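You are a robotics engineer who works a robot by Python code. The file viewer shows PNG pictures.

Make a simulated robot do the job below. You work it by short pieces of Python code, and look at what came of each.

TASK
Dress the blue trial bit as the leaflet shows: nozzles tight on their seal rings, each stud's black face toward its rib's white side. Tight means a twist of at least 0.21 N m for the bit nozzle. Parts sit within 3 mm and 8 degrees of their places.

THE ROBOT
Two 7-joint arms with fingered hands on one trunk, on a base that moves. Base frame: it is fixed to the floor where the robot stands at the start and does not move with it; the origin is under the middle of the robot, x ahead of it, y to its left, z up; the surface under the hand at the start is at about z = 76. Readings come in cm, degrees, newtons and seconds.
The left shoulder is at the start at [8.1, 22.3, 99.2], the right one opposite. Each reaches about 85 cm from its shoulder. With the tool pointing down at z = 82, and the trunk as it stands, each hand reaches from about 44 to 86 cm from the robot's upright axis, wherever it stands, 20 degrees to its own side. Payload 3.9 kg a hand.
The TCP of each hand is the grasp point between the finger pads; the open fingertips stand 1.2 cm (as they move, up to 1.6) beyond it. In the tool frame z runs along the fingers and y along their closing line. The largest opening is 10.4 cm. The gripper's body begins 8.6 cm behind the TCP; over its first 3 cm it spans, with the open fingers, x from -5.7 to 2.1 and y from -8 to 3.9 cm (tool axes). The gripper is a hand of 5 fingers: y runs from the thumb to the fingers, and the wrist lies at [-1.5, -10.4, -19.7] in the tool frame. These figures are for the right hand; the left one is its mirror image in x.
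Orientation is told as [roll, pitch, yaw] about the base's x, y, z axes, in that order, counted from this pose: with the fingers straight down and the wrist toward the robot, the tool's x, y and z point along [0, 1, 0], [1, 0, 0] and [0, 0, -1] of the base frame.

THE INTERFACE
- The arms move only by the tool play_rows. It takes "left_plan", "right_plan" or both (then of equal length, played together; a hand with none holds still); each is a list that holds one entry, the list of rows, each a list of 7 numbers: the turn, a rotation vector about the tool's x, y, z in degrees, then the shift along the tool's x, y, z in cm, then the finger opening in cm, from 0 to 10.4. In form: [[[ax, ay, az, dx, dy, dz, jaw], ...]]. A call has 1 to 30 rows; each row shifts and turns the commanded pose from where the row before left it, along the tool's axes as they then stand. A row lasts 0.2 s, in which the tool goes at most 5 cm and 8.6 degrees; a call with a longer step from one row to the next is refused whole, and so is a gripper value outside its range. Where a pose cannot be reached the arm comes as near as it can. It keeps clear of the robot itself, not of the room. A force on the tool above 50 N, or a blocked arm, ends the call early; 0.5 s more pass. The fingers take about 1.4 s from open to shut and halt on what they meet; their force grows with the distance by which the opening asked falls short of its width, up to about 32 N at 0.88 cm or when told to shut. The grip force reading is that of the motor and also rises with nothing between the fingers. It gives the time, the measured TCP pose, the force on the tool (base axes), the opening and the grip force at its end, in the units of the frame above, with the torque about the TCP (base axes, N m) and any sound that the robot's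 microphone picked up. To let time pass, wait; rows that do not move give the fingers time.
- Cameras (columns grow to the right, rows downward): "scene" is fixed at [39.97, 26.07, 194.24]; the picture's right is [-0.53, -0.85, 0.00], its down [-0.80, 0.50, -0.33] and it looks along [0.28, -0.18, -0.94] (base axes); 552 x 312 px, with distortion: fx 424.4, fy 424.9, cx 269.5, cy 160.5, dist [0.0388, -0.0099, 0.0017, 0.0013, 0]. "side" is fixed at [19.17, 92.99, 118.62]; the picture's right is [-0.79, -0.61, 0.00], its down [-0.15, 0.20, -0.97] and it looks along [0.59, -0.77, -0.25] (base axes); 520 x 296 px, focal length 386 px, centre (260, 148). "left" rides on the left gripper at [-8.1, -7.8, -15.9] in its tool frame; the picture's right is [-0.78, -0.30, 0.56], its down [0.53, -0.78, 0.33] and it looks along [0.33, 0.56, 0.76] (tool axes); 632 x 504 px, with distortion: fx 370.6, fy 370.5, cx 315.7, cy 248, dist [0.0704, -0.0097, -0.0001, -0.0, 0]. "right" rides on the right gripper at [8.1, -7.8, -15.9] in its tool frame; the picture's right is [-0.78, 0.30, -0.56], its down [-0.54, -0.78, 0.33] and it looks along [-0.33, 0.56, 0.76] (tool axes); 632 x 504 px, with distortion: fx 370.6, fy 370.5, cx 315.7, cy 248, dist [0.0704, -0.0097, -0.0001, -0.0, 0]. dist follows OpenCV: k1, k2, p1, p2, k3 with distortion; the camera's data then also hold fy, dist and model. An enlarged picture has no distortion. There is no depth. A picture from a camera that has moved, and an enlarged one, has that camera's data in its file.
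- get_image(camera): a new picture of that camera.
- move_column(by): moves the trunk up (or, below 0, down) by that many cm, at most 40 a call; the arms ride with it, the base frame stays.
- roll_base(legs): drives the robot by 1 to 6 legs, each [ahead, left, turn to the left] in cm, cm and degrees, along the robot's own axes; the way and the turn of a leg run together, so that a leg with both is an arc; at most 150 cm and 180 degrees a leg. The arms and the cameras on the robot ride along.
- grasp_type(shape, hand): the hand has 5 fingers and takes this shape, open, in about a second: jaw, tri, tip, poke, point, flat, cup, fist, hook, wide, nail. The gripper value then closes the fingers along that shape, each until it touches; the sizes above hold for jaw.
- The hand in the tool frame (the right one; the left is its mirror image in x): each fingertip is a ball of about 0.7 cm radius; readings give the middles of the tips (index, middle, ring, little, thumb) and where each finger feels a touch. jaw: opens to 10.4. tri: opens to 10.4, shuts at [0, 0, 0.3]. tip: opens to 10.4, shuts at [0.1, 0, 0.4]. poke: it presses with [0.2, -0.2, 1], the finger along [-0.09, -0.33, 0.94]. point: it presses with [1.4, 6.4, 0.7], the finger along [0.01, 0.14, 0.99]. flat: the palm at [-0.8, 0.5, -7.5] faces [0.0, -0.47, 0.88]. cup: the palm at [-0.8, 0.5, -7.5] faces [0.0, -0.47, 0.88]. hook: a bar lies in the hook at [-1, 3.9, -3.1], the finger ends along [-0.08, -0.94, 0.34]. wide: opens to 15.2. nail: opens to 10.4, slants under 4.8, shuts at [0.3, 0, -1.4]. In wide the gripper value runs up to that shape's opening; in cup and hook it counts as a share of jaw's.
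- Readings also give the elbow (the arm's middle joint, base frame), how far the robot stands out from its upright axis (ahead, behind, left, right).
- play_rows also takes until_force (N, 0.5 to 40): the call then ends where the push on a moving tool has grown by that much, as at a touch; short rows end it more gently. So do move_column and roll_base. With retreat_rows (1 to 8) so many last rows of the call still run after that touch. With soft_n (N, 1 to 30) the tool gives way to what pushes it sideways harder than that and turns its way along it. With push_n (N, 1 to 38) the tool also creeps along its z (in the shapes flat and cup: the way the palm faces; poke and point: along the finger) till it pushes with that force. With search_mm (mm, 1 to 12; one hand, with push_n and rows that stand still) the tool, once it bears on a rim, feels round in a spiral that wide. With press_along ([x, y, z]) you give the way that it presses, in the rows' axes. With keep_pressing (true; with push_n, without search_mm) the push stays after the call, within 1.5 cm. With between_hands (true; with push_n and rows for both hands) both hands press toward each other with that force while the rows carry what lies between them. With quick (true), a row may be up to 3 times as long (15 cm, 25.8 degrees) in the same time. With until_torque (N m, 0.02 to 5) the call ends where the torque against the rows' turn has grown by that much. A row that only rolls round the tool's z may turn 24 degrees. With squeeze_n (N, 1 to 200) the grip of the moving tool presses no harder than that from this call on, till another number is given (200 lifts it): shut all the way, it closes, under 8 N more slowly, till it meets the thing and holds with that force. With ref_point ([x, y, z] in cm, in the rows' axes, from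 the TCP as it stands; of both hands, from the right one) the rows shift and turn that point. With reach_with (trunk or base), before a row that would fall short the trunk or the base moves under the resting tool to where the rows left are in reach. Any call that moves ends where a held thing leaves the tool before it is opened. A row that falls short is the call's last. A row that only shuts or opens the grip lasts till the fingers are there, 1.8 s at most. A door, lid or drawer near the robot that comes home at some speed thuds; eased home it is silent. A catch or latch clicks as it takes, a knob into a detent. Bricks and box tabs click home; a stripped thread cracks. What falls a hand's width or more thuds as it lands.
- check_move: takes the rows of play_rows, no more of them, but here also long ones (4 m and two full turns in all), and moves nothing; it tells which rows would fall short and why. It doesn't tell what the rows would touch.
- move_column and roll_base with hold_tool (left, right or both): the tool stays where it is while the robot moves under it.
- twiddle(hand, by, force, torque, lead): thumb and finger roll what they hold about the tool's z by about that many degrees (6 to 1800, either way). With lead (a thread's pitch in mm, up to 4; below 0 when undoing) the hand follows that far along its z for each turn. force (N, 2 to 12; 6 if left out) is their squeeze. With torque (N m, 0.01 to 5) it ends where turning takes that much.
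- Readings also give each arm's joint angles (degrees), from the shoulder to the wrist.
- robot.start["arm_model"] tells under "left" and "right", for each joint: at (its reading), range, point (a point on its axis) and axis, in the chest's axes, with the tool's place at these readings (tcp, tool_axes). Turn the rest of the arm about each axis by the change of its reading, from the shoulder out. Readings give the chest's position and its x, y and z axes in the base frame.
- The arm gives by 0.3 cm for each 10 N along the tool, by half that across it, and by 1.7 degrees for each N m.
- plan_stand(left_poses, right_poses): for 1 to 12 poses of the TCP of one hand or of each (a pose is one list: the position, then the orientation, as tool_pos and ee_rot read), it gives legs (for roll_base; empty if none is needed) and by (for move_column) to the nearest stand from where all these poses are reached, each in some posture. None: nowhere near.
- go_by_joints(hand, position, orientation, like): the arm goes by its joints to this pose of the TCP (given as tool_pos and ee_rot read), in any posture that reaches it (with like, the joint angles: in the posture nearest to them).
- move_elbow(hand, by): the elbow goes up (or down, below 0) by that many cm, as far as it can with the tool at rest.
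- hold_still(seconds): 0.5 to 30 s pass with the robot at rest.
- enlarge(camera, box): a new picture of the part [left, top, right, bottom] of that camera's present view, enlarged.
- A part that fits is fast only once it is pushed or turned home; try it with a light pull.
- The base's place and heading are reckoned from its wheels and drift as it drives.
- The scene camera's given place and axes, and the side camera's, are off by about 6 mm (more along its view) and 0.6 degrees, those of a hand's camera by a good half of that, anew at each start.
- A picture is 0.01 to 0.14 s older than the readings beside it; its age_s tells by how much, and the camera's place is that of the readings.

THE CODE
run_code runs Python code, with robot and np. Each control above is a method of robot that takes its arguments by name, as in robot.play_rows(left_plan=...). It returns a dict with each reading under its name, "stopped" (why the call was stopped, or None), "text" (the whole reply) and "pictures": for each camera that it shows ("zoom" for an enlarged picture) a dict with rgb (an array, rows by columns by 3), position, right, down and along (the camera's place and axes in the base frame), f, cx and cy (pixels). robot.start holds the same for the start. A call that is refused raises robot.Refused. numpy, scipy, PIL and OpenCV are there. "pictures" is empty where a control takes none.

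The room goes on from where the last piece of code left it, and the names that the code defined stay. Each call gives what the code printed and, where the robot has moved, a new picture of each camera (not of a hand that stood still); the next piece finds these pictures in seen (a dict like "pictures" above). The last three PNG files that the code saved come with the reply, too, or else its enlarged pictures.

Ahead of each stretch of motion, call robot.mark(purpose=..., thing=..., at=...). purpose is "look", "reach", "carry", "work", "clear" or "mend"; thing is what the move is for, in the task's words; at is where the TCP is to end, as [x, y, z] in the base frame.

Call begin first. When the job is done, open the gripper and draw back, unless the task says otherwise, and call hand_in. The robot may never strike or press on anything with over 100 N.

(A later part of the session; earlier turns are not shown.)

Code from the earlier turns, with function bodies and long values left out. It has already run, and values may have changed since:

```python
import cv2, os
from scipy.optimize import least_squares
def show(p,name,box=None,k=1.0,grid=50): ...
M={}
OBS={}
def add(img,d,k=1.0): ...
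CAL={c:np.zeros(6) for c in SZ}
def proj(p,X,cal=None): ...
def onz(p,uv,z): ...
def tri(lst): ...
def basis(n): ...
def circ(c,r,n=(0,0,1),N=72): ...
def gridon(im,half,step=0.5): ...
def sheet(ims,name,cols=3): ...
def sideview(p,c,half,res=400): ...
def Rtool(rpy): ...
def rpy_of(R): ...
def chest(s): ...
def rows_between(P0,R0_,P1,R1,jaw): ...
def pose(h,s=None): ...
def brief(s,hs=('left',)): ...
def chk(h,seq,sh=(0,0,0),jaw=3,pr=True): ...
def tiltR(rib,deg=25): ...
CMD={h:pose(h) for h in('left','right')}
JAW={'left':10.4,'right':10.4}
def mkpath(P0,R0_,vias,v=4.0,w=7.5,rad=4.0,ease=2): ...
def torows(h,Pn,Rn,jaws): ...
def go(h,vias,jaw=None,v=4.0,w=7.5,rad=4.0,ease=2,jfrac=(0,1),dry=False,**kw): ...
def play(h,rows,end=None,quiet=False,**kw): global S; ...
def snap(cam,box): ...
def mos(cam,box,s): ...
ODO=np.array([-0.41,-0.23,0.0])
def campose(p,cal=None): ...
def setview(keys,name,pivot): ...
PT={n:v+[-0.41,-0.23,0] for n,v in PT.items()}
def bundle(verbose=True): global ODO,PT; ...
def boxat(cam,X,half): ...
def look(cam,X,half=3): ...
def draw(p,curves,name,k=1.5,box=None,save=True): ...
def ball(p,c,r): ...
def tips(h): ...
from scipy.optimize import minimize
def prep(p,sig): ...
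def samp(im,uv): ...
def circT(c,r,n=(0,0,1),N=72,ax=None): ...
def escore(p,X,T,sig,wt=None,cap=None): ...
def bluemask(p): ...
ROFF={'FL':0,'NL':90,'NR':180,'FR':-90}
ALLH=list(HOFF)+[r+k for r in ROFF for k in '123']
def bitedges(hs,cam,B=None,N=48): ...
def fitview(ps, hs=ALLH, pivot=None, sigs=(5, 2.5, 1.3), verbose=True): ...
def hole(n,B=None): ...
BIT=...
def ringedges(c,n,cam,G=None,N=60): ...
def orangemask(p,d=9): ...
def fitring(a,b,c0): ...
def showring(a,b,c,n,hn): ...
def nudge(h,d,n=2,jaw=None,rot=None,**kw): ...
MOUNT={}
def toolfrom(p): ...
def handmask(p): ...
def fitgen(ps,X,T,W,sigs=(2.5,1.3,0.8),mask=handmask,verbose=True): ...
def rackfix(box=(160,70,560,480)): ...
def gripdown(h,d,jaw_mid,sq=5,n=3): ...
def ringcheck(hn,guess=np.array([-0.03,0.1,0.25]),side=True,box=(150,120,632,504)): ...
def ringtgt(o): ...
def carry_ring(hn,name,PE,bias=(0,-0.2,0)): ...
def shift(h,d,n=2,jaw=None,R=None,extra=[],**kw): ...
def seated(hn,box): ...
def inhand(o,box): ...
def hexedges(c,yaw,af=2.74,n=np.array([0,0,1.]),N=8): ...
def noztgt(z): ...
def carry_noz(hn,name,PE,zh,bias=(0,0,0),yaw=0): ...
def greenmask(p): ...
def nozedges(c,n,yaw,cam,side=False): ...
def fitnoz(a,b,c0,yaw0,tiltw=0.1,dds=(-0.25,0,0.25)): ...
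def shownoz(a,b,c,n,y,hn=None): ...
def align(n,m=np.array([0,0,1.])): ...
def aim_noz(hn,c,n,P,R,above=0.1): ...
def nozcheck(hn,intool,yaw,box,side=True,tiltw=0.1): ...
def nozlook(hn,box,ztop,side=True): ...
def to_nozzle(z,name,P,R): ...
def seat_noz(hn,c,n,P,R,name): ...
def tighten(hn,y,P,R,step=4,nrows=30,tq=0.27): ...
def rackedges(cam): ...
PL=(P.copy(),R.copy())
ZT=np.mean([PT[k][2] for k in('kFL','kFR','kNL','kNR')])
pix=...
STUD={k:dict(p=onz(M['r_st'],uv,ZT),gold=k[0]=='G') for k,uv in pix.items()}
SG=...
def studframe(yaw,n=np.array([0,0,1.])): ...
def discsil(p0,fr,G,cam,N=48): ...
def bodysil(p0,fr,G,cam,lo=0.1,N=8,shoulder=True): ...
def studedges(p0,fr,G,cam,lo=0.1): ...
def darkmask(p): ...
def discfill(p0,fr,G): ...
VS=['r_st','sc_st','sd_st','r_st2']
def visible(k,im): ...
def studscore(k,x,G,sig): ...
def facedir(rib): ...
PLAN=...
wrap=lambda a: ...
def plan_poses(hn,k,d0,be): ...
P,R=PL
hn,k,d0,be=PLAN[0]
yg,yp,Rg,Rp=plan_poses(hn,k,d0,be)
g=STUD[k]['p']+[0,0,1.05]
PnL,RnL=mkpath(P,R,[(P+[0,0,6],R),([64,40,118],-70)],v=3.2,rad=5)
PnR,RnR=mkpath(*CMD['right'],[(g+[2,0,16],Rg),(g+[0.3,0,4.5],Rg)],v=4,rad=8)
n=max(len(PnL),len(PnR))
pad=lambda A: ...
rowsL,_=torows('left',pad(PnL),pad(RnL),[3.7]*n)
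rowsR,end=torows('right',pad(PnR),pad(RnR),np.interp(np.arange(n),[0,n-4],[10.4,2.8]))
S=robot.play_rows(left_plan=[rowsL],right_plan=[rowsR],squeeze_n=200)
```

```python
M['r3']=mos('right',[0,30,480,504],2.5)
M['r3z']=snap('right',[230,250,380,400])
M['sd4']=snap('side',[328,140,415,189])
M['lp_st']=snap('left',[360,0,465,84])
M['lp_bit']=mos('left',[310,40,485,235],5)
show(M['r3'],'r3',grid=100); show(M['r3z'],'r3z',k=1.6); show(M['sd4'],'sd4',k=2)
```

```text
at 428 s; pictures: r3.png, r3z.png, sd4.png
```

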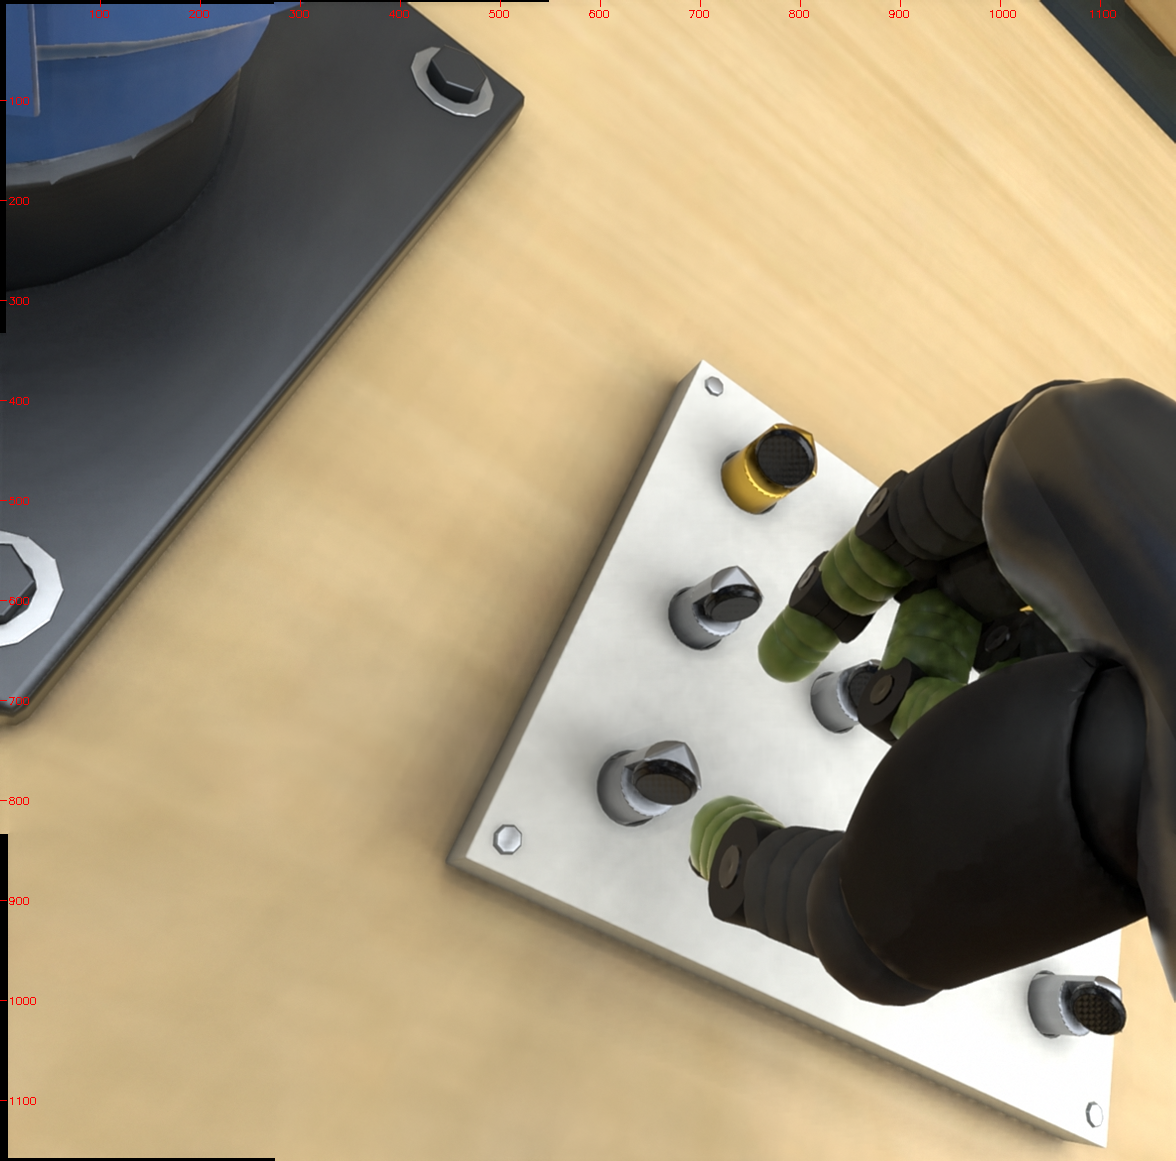

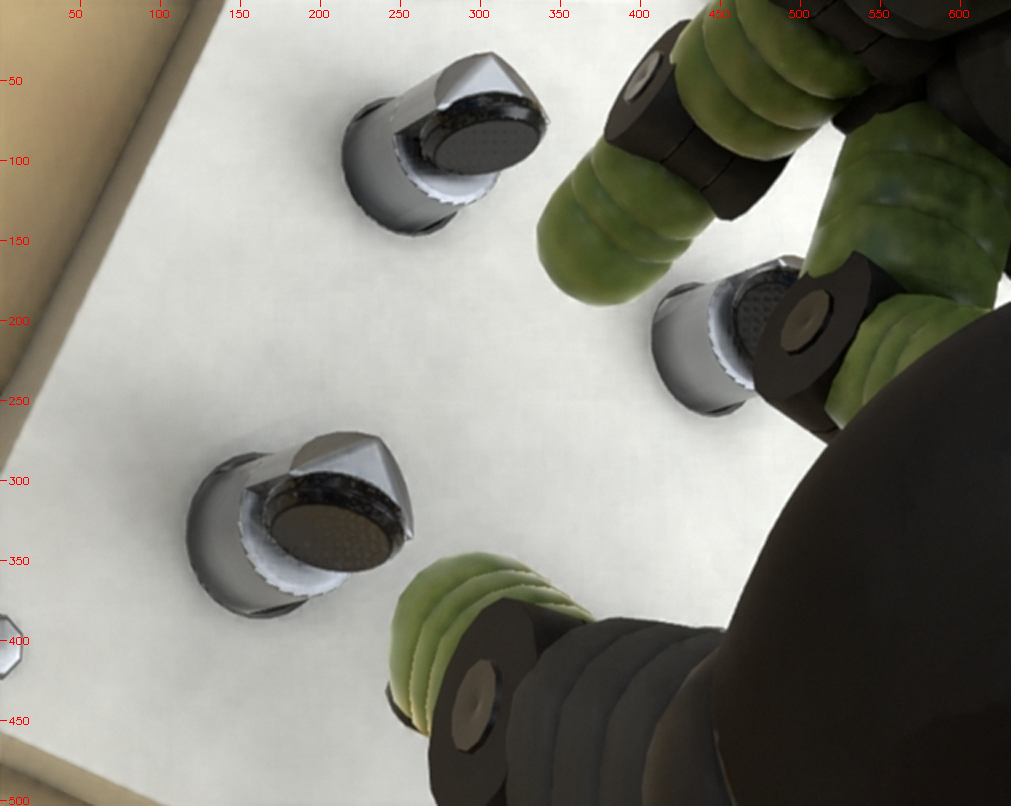

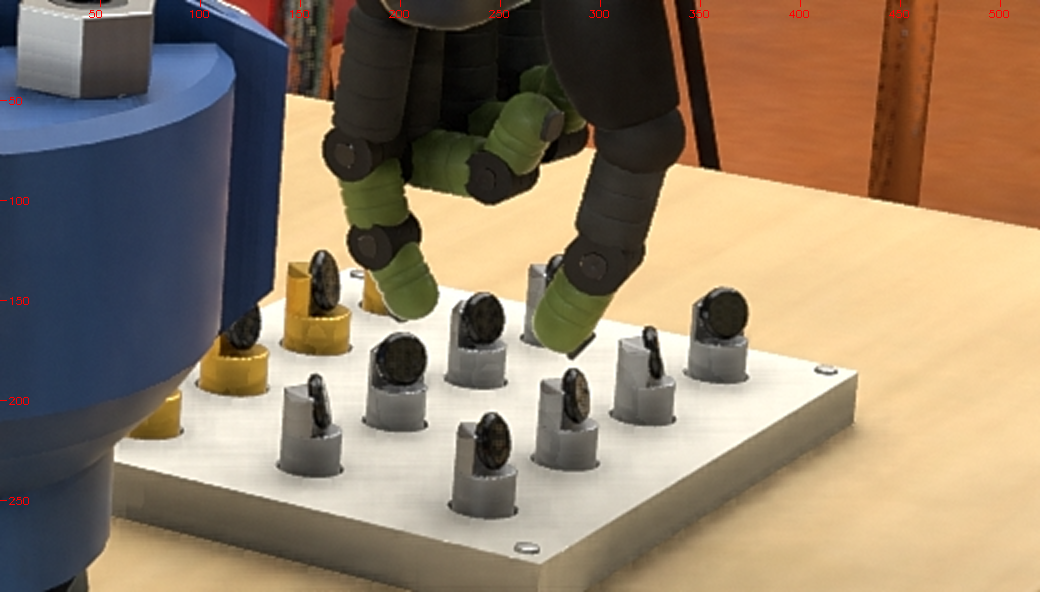

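```python
show(M['lp_st'],'a',k=1.6); show(M['lp_bit'],'b',k=1.2,grid=100)
```

```text
at 428 s; pictures: a.png, b.png
```

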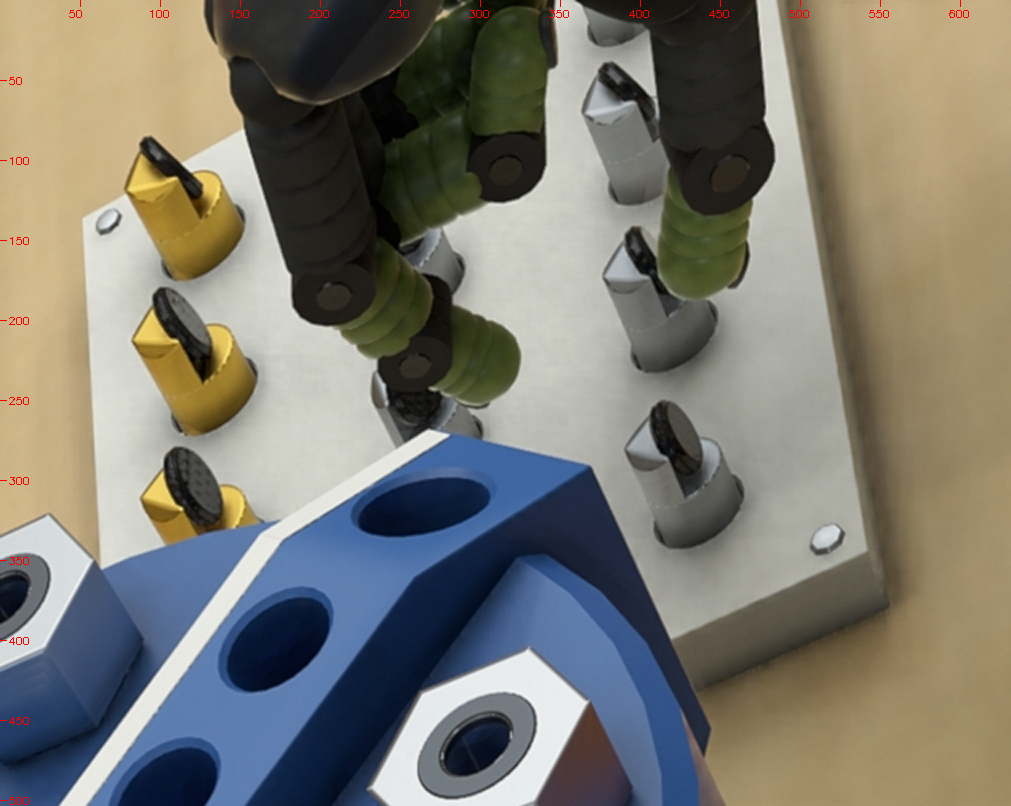

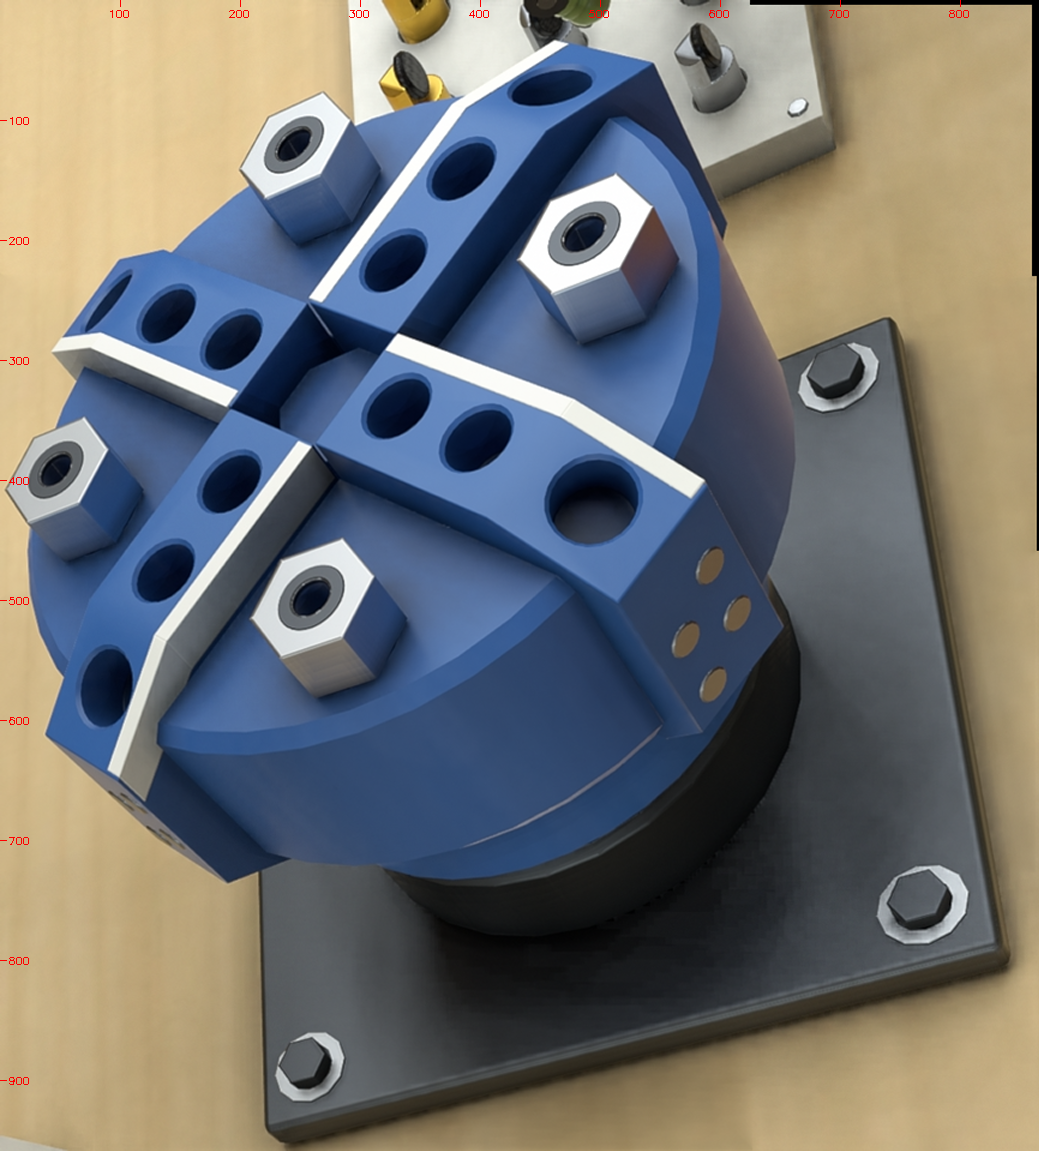

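```python
add('r3',dict(tFL=(714,386),tNL=(507.5,839),tNR=(1094.5,1114),kFL=(702.5,360),kNL=(467,858),kNR=(1106.5,1145.5),wFR=(452.5,80)))
PT['wFR']=PT['wFL']+PT['wNR']-PT['wNL']
setview(['r3','r3z'],'R3',S['right_tool_pos'])
rv={'R0':['r_bit','r_st'],'R2':['r_st2'],'R3':['r3']}
def res(x):
    cal=dict(CAL,odo=ODO); cal['right']=x[:6]; r=[]
    for i,(vn,ims) in enumerate(rv.items()):
        cal[('v',vn)]=x[6+6*i:12+6*i]; r+=list(cal[('v',vn)][:3]/np.radians(0.08))+list(cal[('v',vn)][3:]/0.08)
        for im in ims:
            for n in OBS:
                if im in OBS[n] and n in PT: r+=list((proj(M[im],PT[n],cal)-OBS[n][im])/(0.7 if n!='wFR' else 2))
    return np.r_[r,x[:3]/np.radians(0.3),x[3:6]/0.35]
s=least_squares(res,np.r_[CAL['right'],np.zeros(18)],loss='soft_l1',x_scale='jac'); CAL['right']=s.x[:6]
print(np.degrees(s.x[:3]),s.x[3:6])
for i,(vn,ims) in enumerate(rv.items()):
    print(vn,np.degrees(s.x[6+6*i:9+6*i]),s.x[9+6*i:12+6*i])
    for p in M.values():
        if p.get('view')==vn: p['dv']=s.x[6+6*i:12+6*i]
print([(n,np.round(proj(M['r3'],PT[n])-OBS[n]['r3'],1)) for n in OBS if 'r3' in OBS[n]])
# parked left camera
LPdv=fitview(M['lp_bit'],hs=[h for h in ALLH if h[0]!='h'],sigs=(3,1.5,0.9)); LPpiv=M['lp_bit']['pivot']
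M['lp_st']['dv']=LPdv; M['lp_st']['pivot']=LPpiv
print('left check',proj(M['lp_st'],PT['tNL'])*1.6,(827,539),proj(M['lp_st'],PT['tFR'])*1.6,(108,221),proj(M['lp_bit'],PT['wNL'])*1.2,(922,904))
P,R=toolfrom(M['r3']); print('tool',P,rpy_of(R),S['right_tool_pos'])
bi=tri([(M['r3z'],np.array([605,238])/1.6),(M['sd4'],np.array([410,291])/2),(M['lp_st'],np.array([478,361])/1.6)])
bt=tri([(M['r3z'],np.array([480,642])/1.6),(M['sd4'],np.array([565,321])/2),(M['lp_st'],np.array([703,253])/1.6)])
print('index',R.T@(bi-P),'thumb',R.T@(bt-P))
ims=[draw(M[k],[(ball(M[k],bi,0.66),(255,0,0)),(ball(M[k],bt,0.78),(255,0,0))],'x',kk,box=bx,save=False) for k,kk,bx in(('r3z',1.2,[200,60,520,504]),('sd4',3.5,[160,90,330,200]),('lp_st',2,[230,80,500,290]))]
sheet(ims,'a',3)
```

```text
[0.394 0.002 0.232] [ 0.014 -0.329  0.429]
R0 [ 0.014 -0.031  0.045] [-0.022  0.007  0.014]
R2 [0.009 0.011 0.021] [-0.01   0.013  0.005]
R3 [-0.011  0.005 -0.103] [ 0.059 -0.022 -0.026]
[('wFR', array([0.8, 1.3])), ('tFL', array([0.3, 0. ])), ('tNR', array([-0.1,  0.1])), ('tNL', array([1.1, 0.2])), ('kNR', array([0.1, 0. ])), ('kNL', array([-3.3, -0.7])), ('kFL', array([-0.2,  0.1]))]
view corr rot [ 0.051 -0.087 -0.014] shift [ 0.053  0.108 -0.069] n [833]
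left check [826.843 536.121] (827, 539) [109.176 221.152] (108, 221) [924.082 903.17 ] (922, 904)
tool [ 62.007 -19.43   83.187] [ 0.104 -0.282 -4.233] [62.09, -19.44, 83.44]
index [-0.205  2.183  0.123] thumb [-0.197 -2.135  0.044]
at 428 s; pictures: a.png
```

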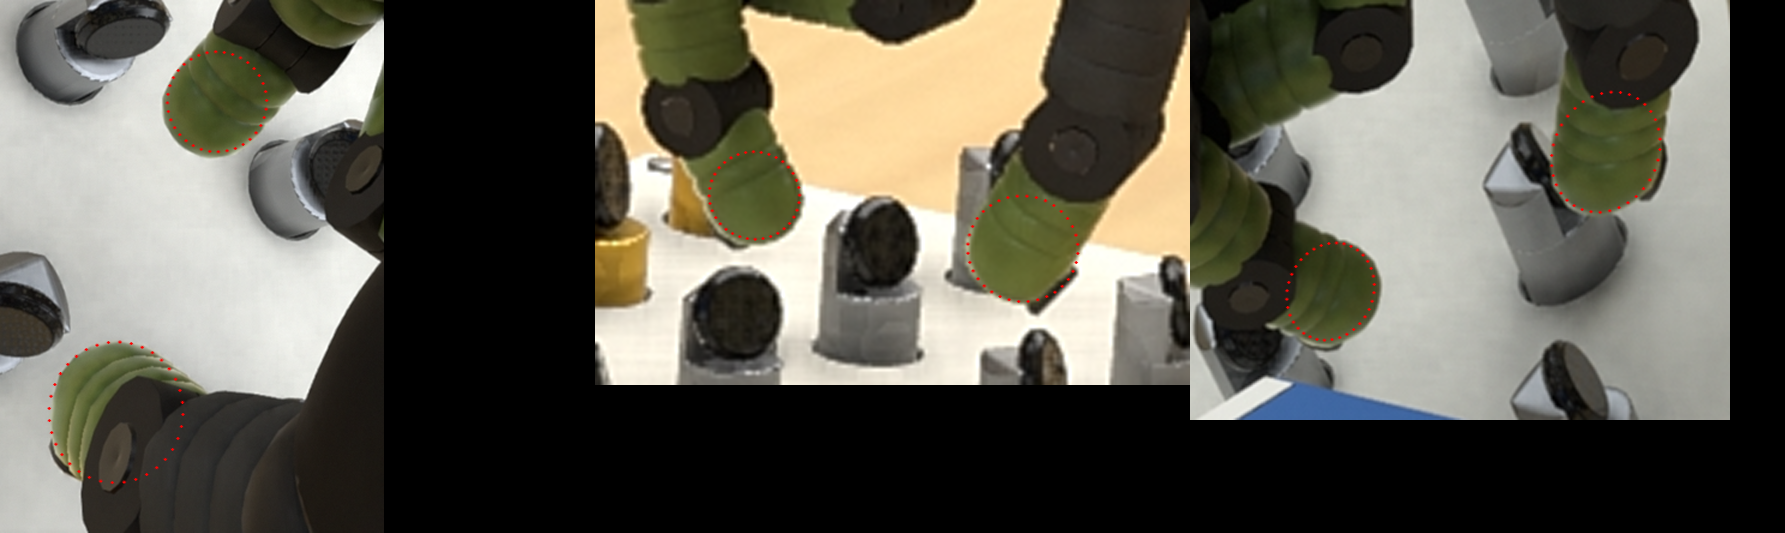

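```python
VIS={'r_st':list(STUD),'sc_st':list(STUD),'sd_st':[k for k in STUD if k not in('G0','G1')],'r_st2':['G0','G1','G2','G3','M0'],'r3':['G0','N3'],'r3z':['N0','M0'],'lp_st':['G2','G1','N0','N1']}
WT={'r3':2,'r3z':3,'lp_st':1.5}
def studscore(k,x,G,sig):
    s=0; fr=studframe(x[2]); p0=np.r_[x[:2],ZT]
    for im in VIS:
        if k in VIS[im]:
            cam=campose(M[im])[1]; X,T,W=studedges(p0,fr,G,cam)
            s+=escore(M[im],X,T,sig,W)*WT.get(im,1)
            X,T,rad=circT(p0,G['rb']+0.1,N=36); v=cam-p0; v[2]=0; v/=np.linalg.norm(v)
            s+=escore(M[im],X,T,sig,(rad@v>0.0)*1.0)*WT.get(im,1)
    return s
SG[True].update(rb=0.945,f=0.18,hs=1.1); SG[False].update(rb=0.795)
for k in STUD:
    if k[0]=='G': STUD[k]['p']=STUD[k]['p']+[0.09,0,0]
for it_,sig in enumerate((1.6,1.2,1.0)):
    for k,s_ in STUD.items():
        x0=np.r_[s_['p'][:2],s_['yaw']]; sc=np.array([0.05,0.05,4]); G=SG[s_['gold']]
        x=x0+sc*minimize(lambda x:-studscore(k,x0+sc*x,G,sig)+0.2*(x**2).sum(),np.zeros(3),method='BFGS',options=dict(eps=0.03,maxiter=20)).x
        s_['p']=np.r_[x[:2],ZT]; s_['yaw']=x[2]
    for g in(False,True):
        G0=SG[g]; ks=list(G0); sc=np.array([0.003,0.05,0.05,0.05,0.03,0.03,3]); un=lambda x:{k:G0[k]+v for k,v in zip(ks,x*sc)}
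        x=minimize(lambda x:-sum(studscore(k,np.r_[s_['p'][:2],s_['yaw']],un(x),sig) for k,s_ in STUD.items() if s_['gold']==g)+0.5*(x**2).sum(),np.zeros(7),method='BFGS',options=dict(eps=0.03,maxiter=15)).x
        SG[g]=un(x)
print({g:{k:round(float(v),3) for k,v in G.items()} for g,G in SG.items()})
for k,s_ in STUD.items(): print(k,s_['p'],round(s_['yaw'],1))
ims=[]
for im,k,kk in(('r3z','N0',3),('r3z','M0',3),('r3','G0',4.5),('r3','N3',4.5),('lp_st','G1',4.5),('lp_st','N0',4.5)):
    s_=STUD[k]; X,T,W=studedges(s_['p'],studframe(s_['yaw']),SG[s_['gold']],campose(M[im])[1]); u=proj(M[im],s_['p']+[0,0,1.1]); h=240/kk
    ims.append(draw(M[im],[(X[W>0],(255,0,0)),(circ(s_['p'],SG[s_['gold']]['rb']+0.1,N=36),(0,0,255))],'x',kk,box=[u[0]-h,u[1]-h,u[0]+h,u[1]+h],save=False))
sheet(ims,'a',3)
```

```text
{False: {'rb': 0.792, 'hs': 1.158, 'f': 0.144, 'h': 1.923, 'r': 0.574, 't': 0.156, 'tau': 18.969}, True: {'rb': 0.944, 'hs': 1.143, 'f': 0.176, 'h': 2.096, 'r': 0.749, 't': 0.121, 'tau': 20.699}}
G0 [ 71.649 -20.057  77.633] 156.5
G1 [ 71.361 -25.052  77.633] 175.2
G2 [ 71.076 -30.045  77.633] 184.6
G3 [ 70.786 -35.05   77.633] 199.9
M0 [ 66.646 -19.768  77.633] 199.8
M1 [ 66.347 -24.755  77.633] 142.2
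M2 [ 66.053 -29.756  77.633] 156.7
M3 [ 65.762 -34.762  77.633] 176.3
N0 [ 61.645 -19.461  77.633] 175.0
N1 [ 61.353 -24.475  77.633] 184.6
N2 [ 61.064 -29.481  77.633] 198.1
N3 [ 60.762 -34.48   77.633] 141.6
at 428 s; pictures: a.png
```

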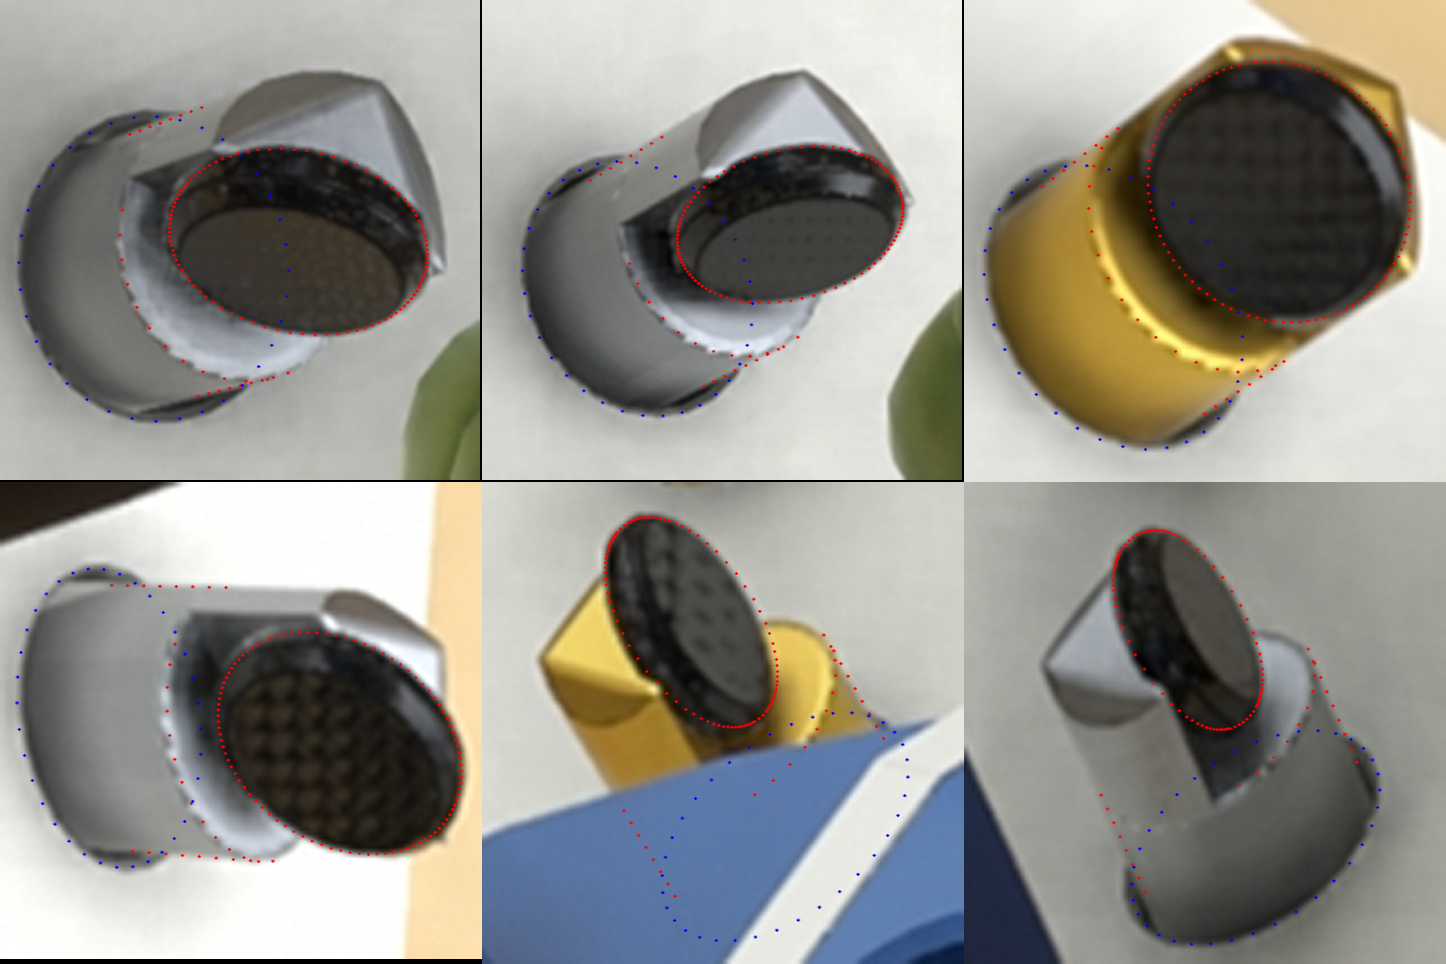

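```python
GPS=np.array([-0.2,0.08,0.0]); ZG=ZT+0.99
def trayedges(cam):
    E=[]
    for n in('tFL','tFR','tNL','tNR'):
        X,T,_=circT(PT[n]-[0,0,0.03],0.345,N=24); E.append((X,T,np.ones(24)))
    for k,s_ in STUD.items():
        G=SG[s_['gold']]; X,T,rad=circT(s_['p'],G['rb']+0.1,N=36); v=cam-s_['p']; v[2]=0; v/=np.linalg.norm(v)
        if s_.get('gone'): E.append((X,T,np.ones(36)))
        else:
            E.append((X,T,(rad@v>0)*1.0))
            if not s_.get('held'):
                X,T,W=discsil(s_['p'],studframe(s_['yaw']),G,cam,N=24); E.append((X,T,W*0.7))
    return [np.concatenate(e) for e in zip(*E)]
def traymask(p):
    # near bright tray pixels and not on the green pads
    if '_tm' not in p:
        im=p['rgb'].astype(int); br=((im.min(2)>130)&(im.max(2)-im.min(2)<35)).astype(np.uint8); g=((im[...,1]>im[...,0]*1.05)&(im[...,1]>im[...,2]*1.25)).astype(np.uint8)
        k=int(p['f']/25)|1; p['_tm']=(cv2.dilate(br,np.ones((k,k),np.uint8))*(1-cv2.dilate(g,np.ones((7,7),np.uint8)))).astype(np.float32)
    return p['_tm']
def trayfix(box=(0,0,632,504),s=1.6,pic=True):
    v=mos('right',box,s); X,T,W=trayedges(campose(v)[1]); fitgen(v,X,T,W,mask=traymask,sigs=(2.5,1.3,0.8))
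    if pic: draw(v,[(X[W*samp(traymask(v),proj(v,X))>0.3],(255,0,0))],'c',1.2)
    P,R=toolfrom(v); CMD['right']=(P,R); print('tool',P,rpy_of(R)); return P,R,v
def share(p,v): p['pivot']=v['pivot']; p['dv']=v['dv']; return p
def lpark(X,half=3):
    p=look('left',X,half); p['pivot']=LPpiv; p['dv']=LPdv; p['position']=M['lp_bit']['position']; p['_R']=M['lp_bit']['_R']; return p
CMD['right']=(P,R)
k='N0'; Rg=Rtool([0,0,-4.2]); tg=np.r_[STUD[k]['p'][:2],ZG]-Rg@GPS
go('right',[(tg+[0,0,2.6],Rg),(tg,Rg)],v=1.8,rad=1.2,ease=1)
P,R,v=trayfix((130,100,500,504),2); print('stud in tool',R.T@(STUD[k]['p']-P),S['right_fingertips'],S.get('right_touch'))
a=look('right',P,2.8); b=look('side',P); show(a,'a',k=1.3,grid=0); show(b,'b',k=2,grid=0)
```

```text
t=428.9 stopped=None
 right P=[61.68, -19.21, 78.82] rpy=[-0.1, 0.5, -4.1] F=[-0.4, -0.7, 2.4] T=[-0.02, -0.04, 0.02] open=2.98 grip=0.0 {"right joints allow a turn about the tool's z of": [0.0, -50.0]}
  err [0.1   0.046 0.197] [-0.064  0.506  0.1  ]
view corr rot [-0.064  0.066  0.067] shift [ 0.194 -0.003 -0.084] n [258]
tool [ 61.677 -19.288  78.631] [-0.136  0.392 -4.133]
stud in tool [-0.172 -0.012  0.998] [[-0.02, 2.08, 0.44], [-0.93, -0.36, -4.68], [-2.55, -0.75, -5.58], [-3.62, -0.84, -6.18], [-0.01, -2.16, 0.31]] [[0.33, 2.14, 1.24], None, None, None, None]
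at 429 s; pictures: scene, right, side, c.png, a.png, b.png
```

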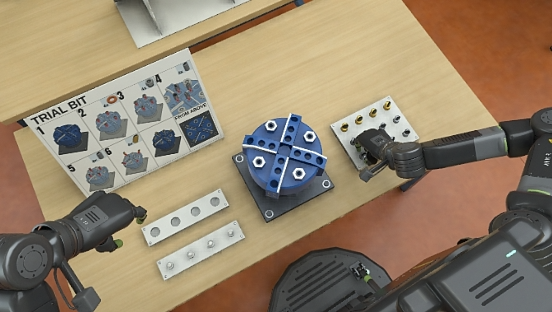

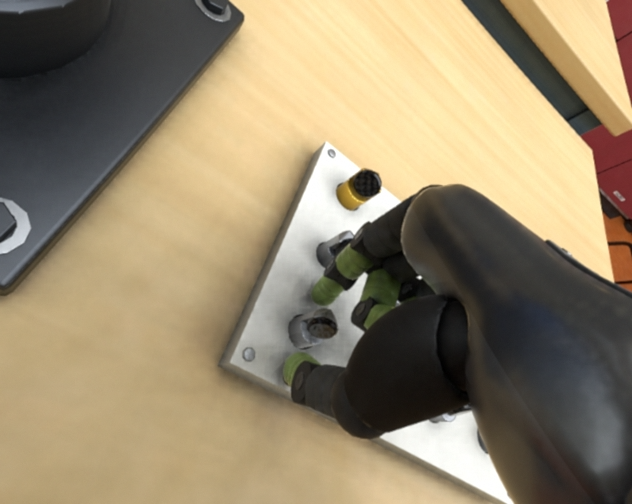

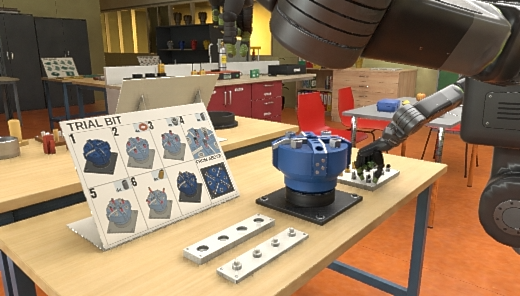

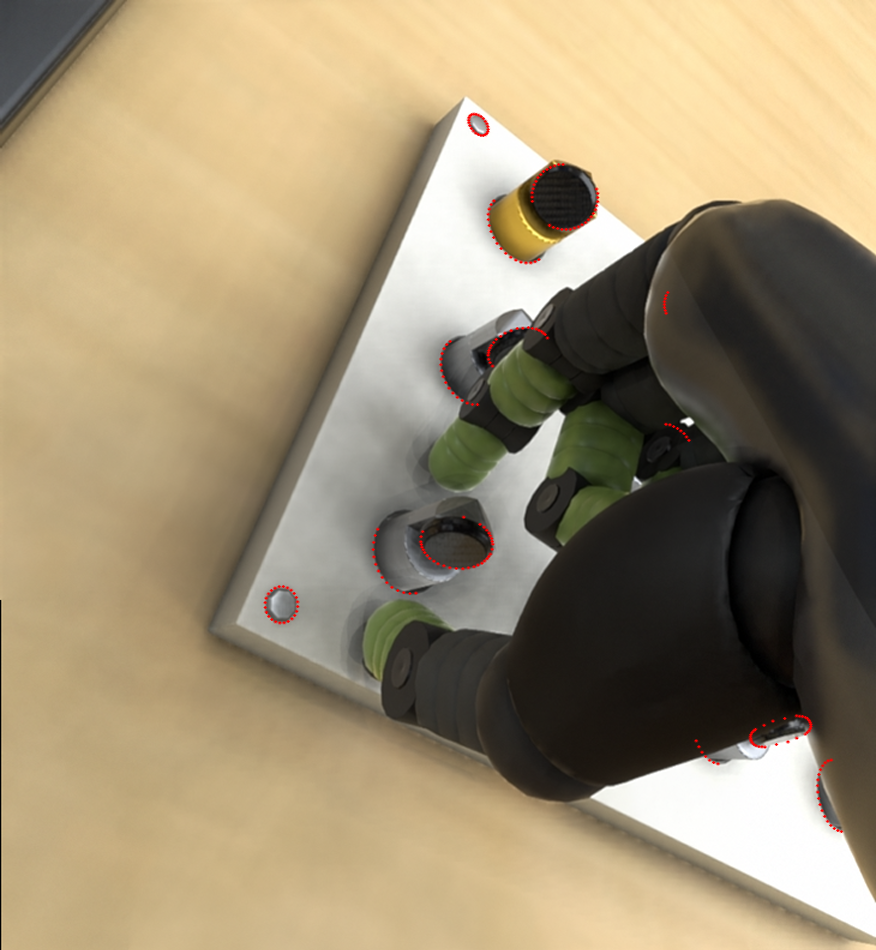

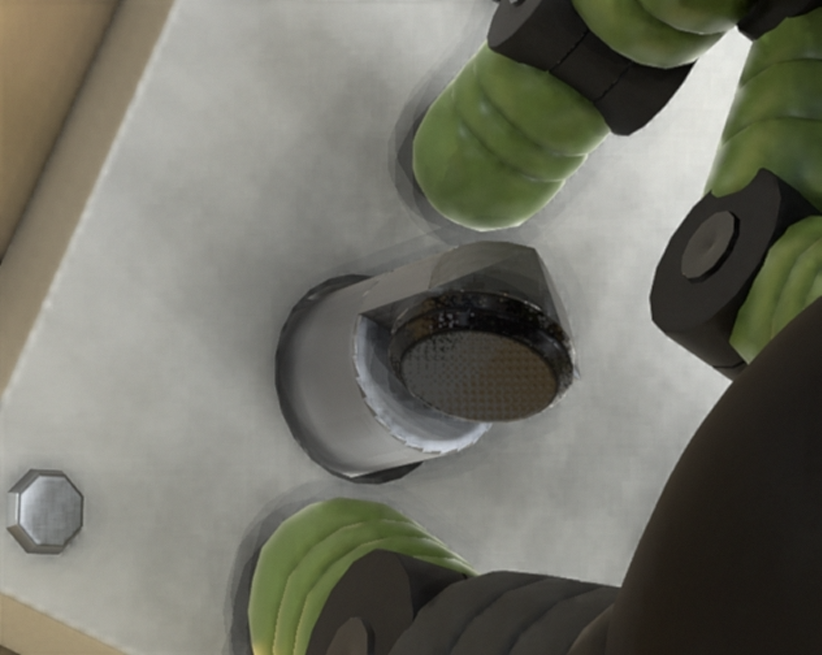

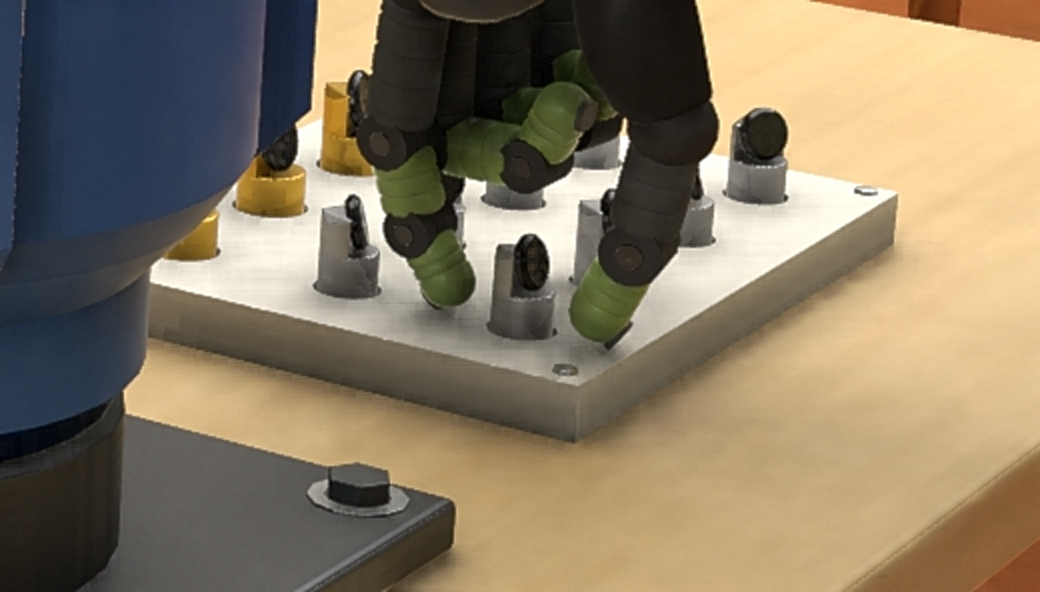

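```python
play('right',[[0,0,0,0.02,-0.06,-0.07,2.8],[0,0,0,0,0,0,0],[0,0,0,0,0,0,0]],squeeze_n=8); print(S['right_fingertips'],S.get('right_touch'))
STUD[k]['held']=True
P,R,v=trayfix((130,100,500,504),2,pic=False); print('hole in tool',R.T@(STUD[k]['p']-P))
a=share(look('right',P,2.4),v); b=look('side',P); l=lpark(P)
show(a,'a',k=1.3,grid=0); show(b,'b',k=2,grid=0); show(l,'c',k=1.3,grid=0)
```

```text
t=430.6 stopped=None
 right P=[61.66, -19.2, 78.87] rpy=[-0.3, 0.3, -4.2] F=[1.7, 0.0, 2.3] T=[0.0, -0.12, 0.0] open=1.02 grip=7.8 {"right joints allow a turn about the tool's z of": [0.0, -50.0]}
[[0.1, 1.11, 0.43], [-0.96, -0.39, -5.01], [-2.55, -0.61, -5.93], [-3.6, -0.82, -6.53], [-0.03, -1.42, 0.34]] [[0.22, 0.87, 0.61], None, None, None, [0.1, -0.95, 0.31]]
view corr rot [0.103 0.157 0.035] shift [ 0.161 -0.095 -0.062] n [232]
tool [ 61.649 -19.333  78.735] [-0.014  0.367 -4.162]
hole in tool [-0.128  0.013  1.102]
at 431 s; pictures: scene, right, side, a.png, b.png, c.png
```

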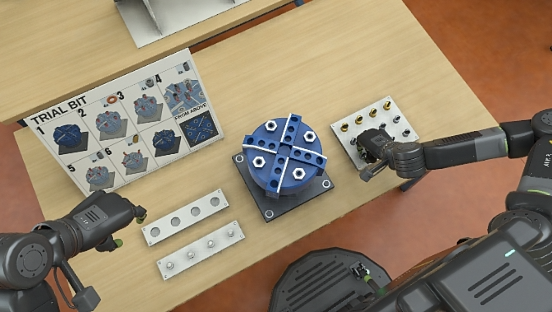

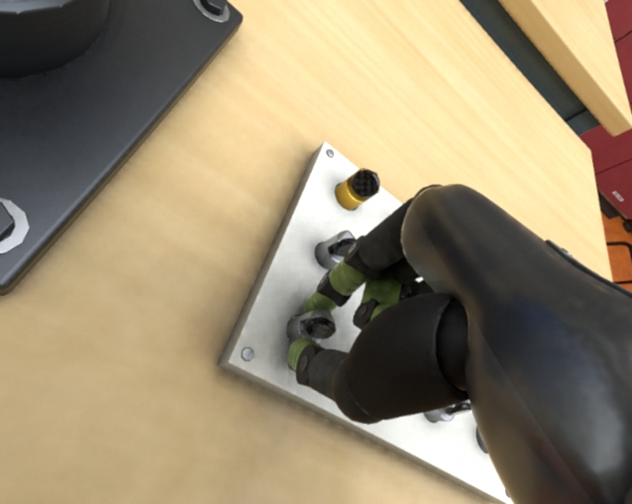

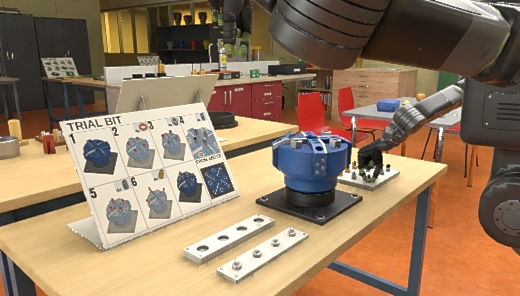

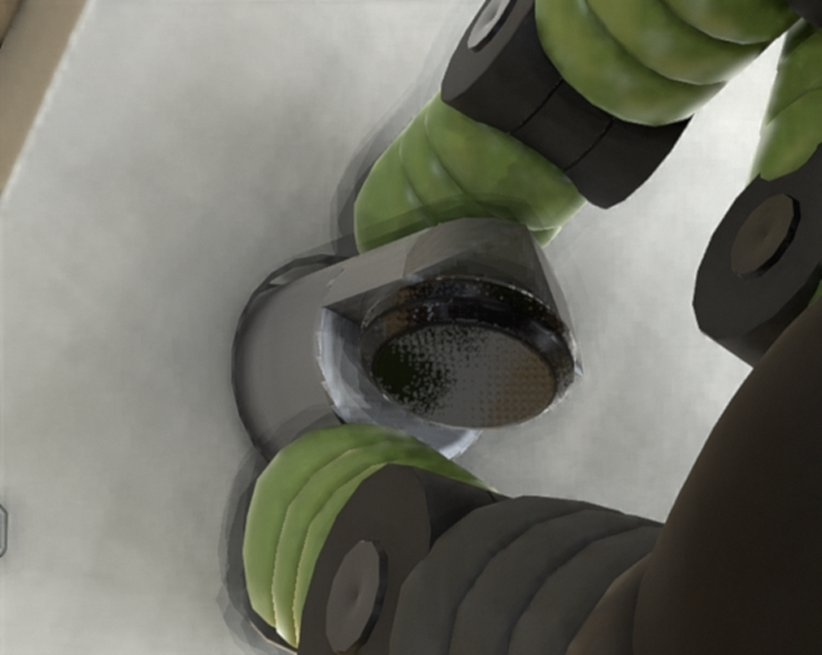

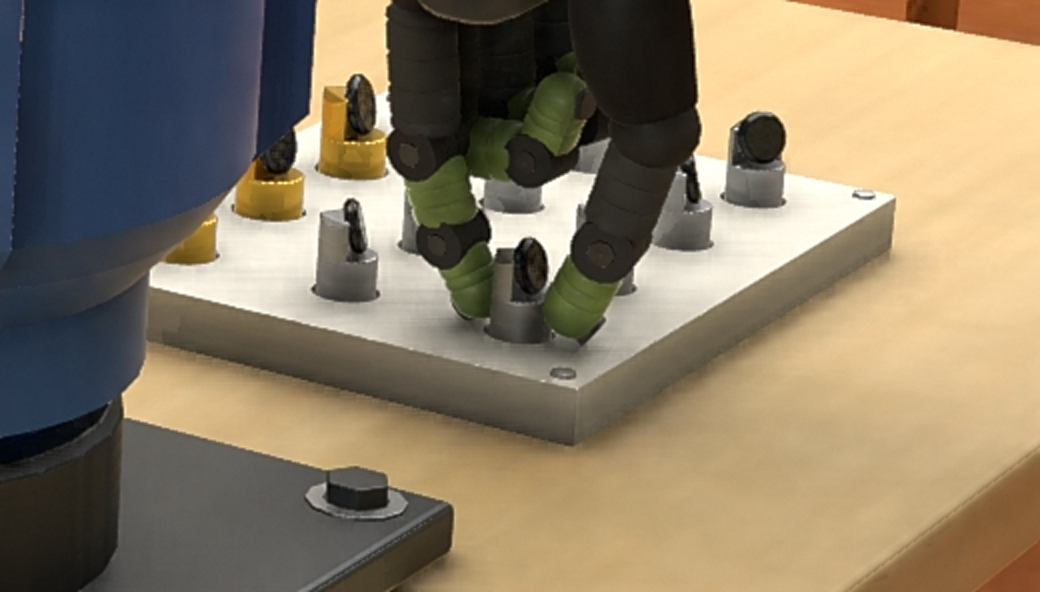

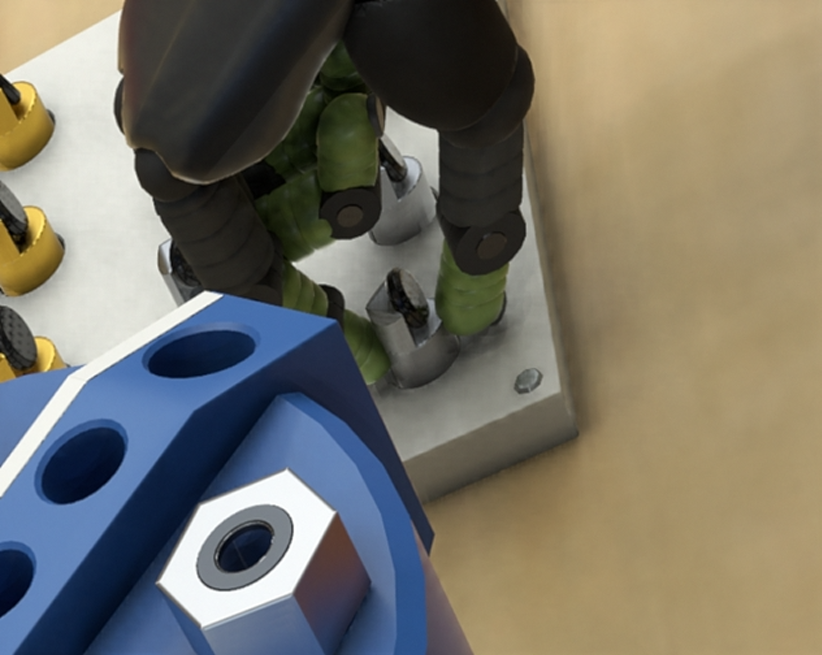

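```python
hn='FL1'; c_,ax,*_=hole(hn)
robot.mark(purpose='carry',thing='first inner grey stud to the far-left rib',at=[float(c_[0]),float(c_[1]),96.0])
go('right',[(P+[0,0,2.6],R)],v=0.8,ease=1); print(S['right_fingertips'],S.get('right_touch'))
STUD[k]['gone']=True
P,R,v=trayfix((130,100,500,504),2,pic=False)
a=share(look('right',P-[0,0,0.2],2.4),v); b=look('side',P); l=lpark(P)
show(a,'a',k=1.3,grid=0); sheet([gridon(sideview(b,P+R@GPS,3,840),3)],'b',1); show(l,'c',k=1.3,grid=0)
```

```text
t=432.1 stopped=None
 right P=[61.57, -19.42, 81.47] rpy=[-0.1, 0.1, -4.1] F=[-1.0, -0.2, -1.2] T=[-0.02, 0.0, -0.02] open=1.0 grip=7.9 {"right joints allow a turn about the tool's z of": [300.0, -50.0]}
  err [-0.079 -0.087  0.135] [-0.105 -0.26   0.062]
[[0.1, 1.11, 0.43], [-0.79, -0.21, -5.69], [-2.54, -0.52, -6.41], [-3.67, -0.65, -6.97], [0.08, -1.54, 0.34]] [[0.11, 0.73, 0.37], None, None, None, [0.12, -0.95, 0.28]]
view corr rot [-0.116  0.07   0.044] shift [ 0.225 -0.082 -0.11 ] n [344]
tool [ 61.54  -19.349  81.193] [-0.111  0.18  -4.141]
at 432 s; pictures: scene, right, side, a.png, b.png, c.png
```

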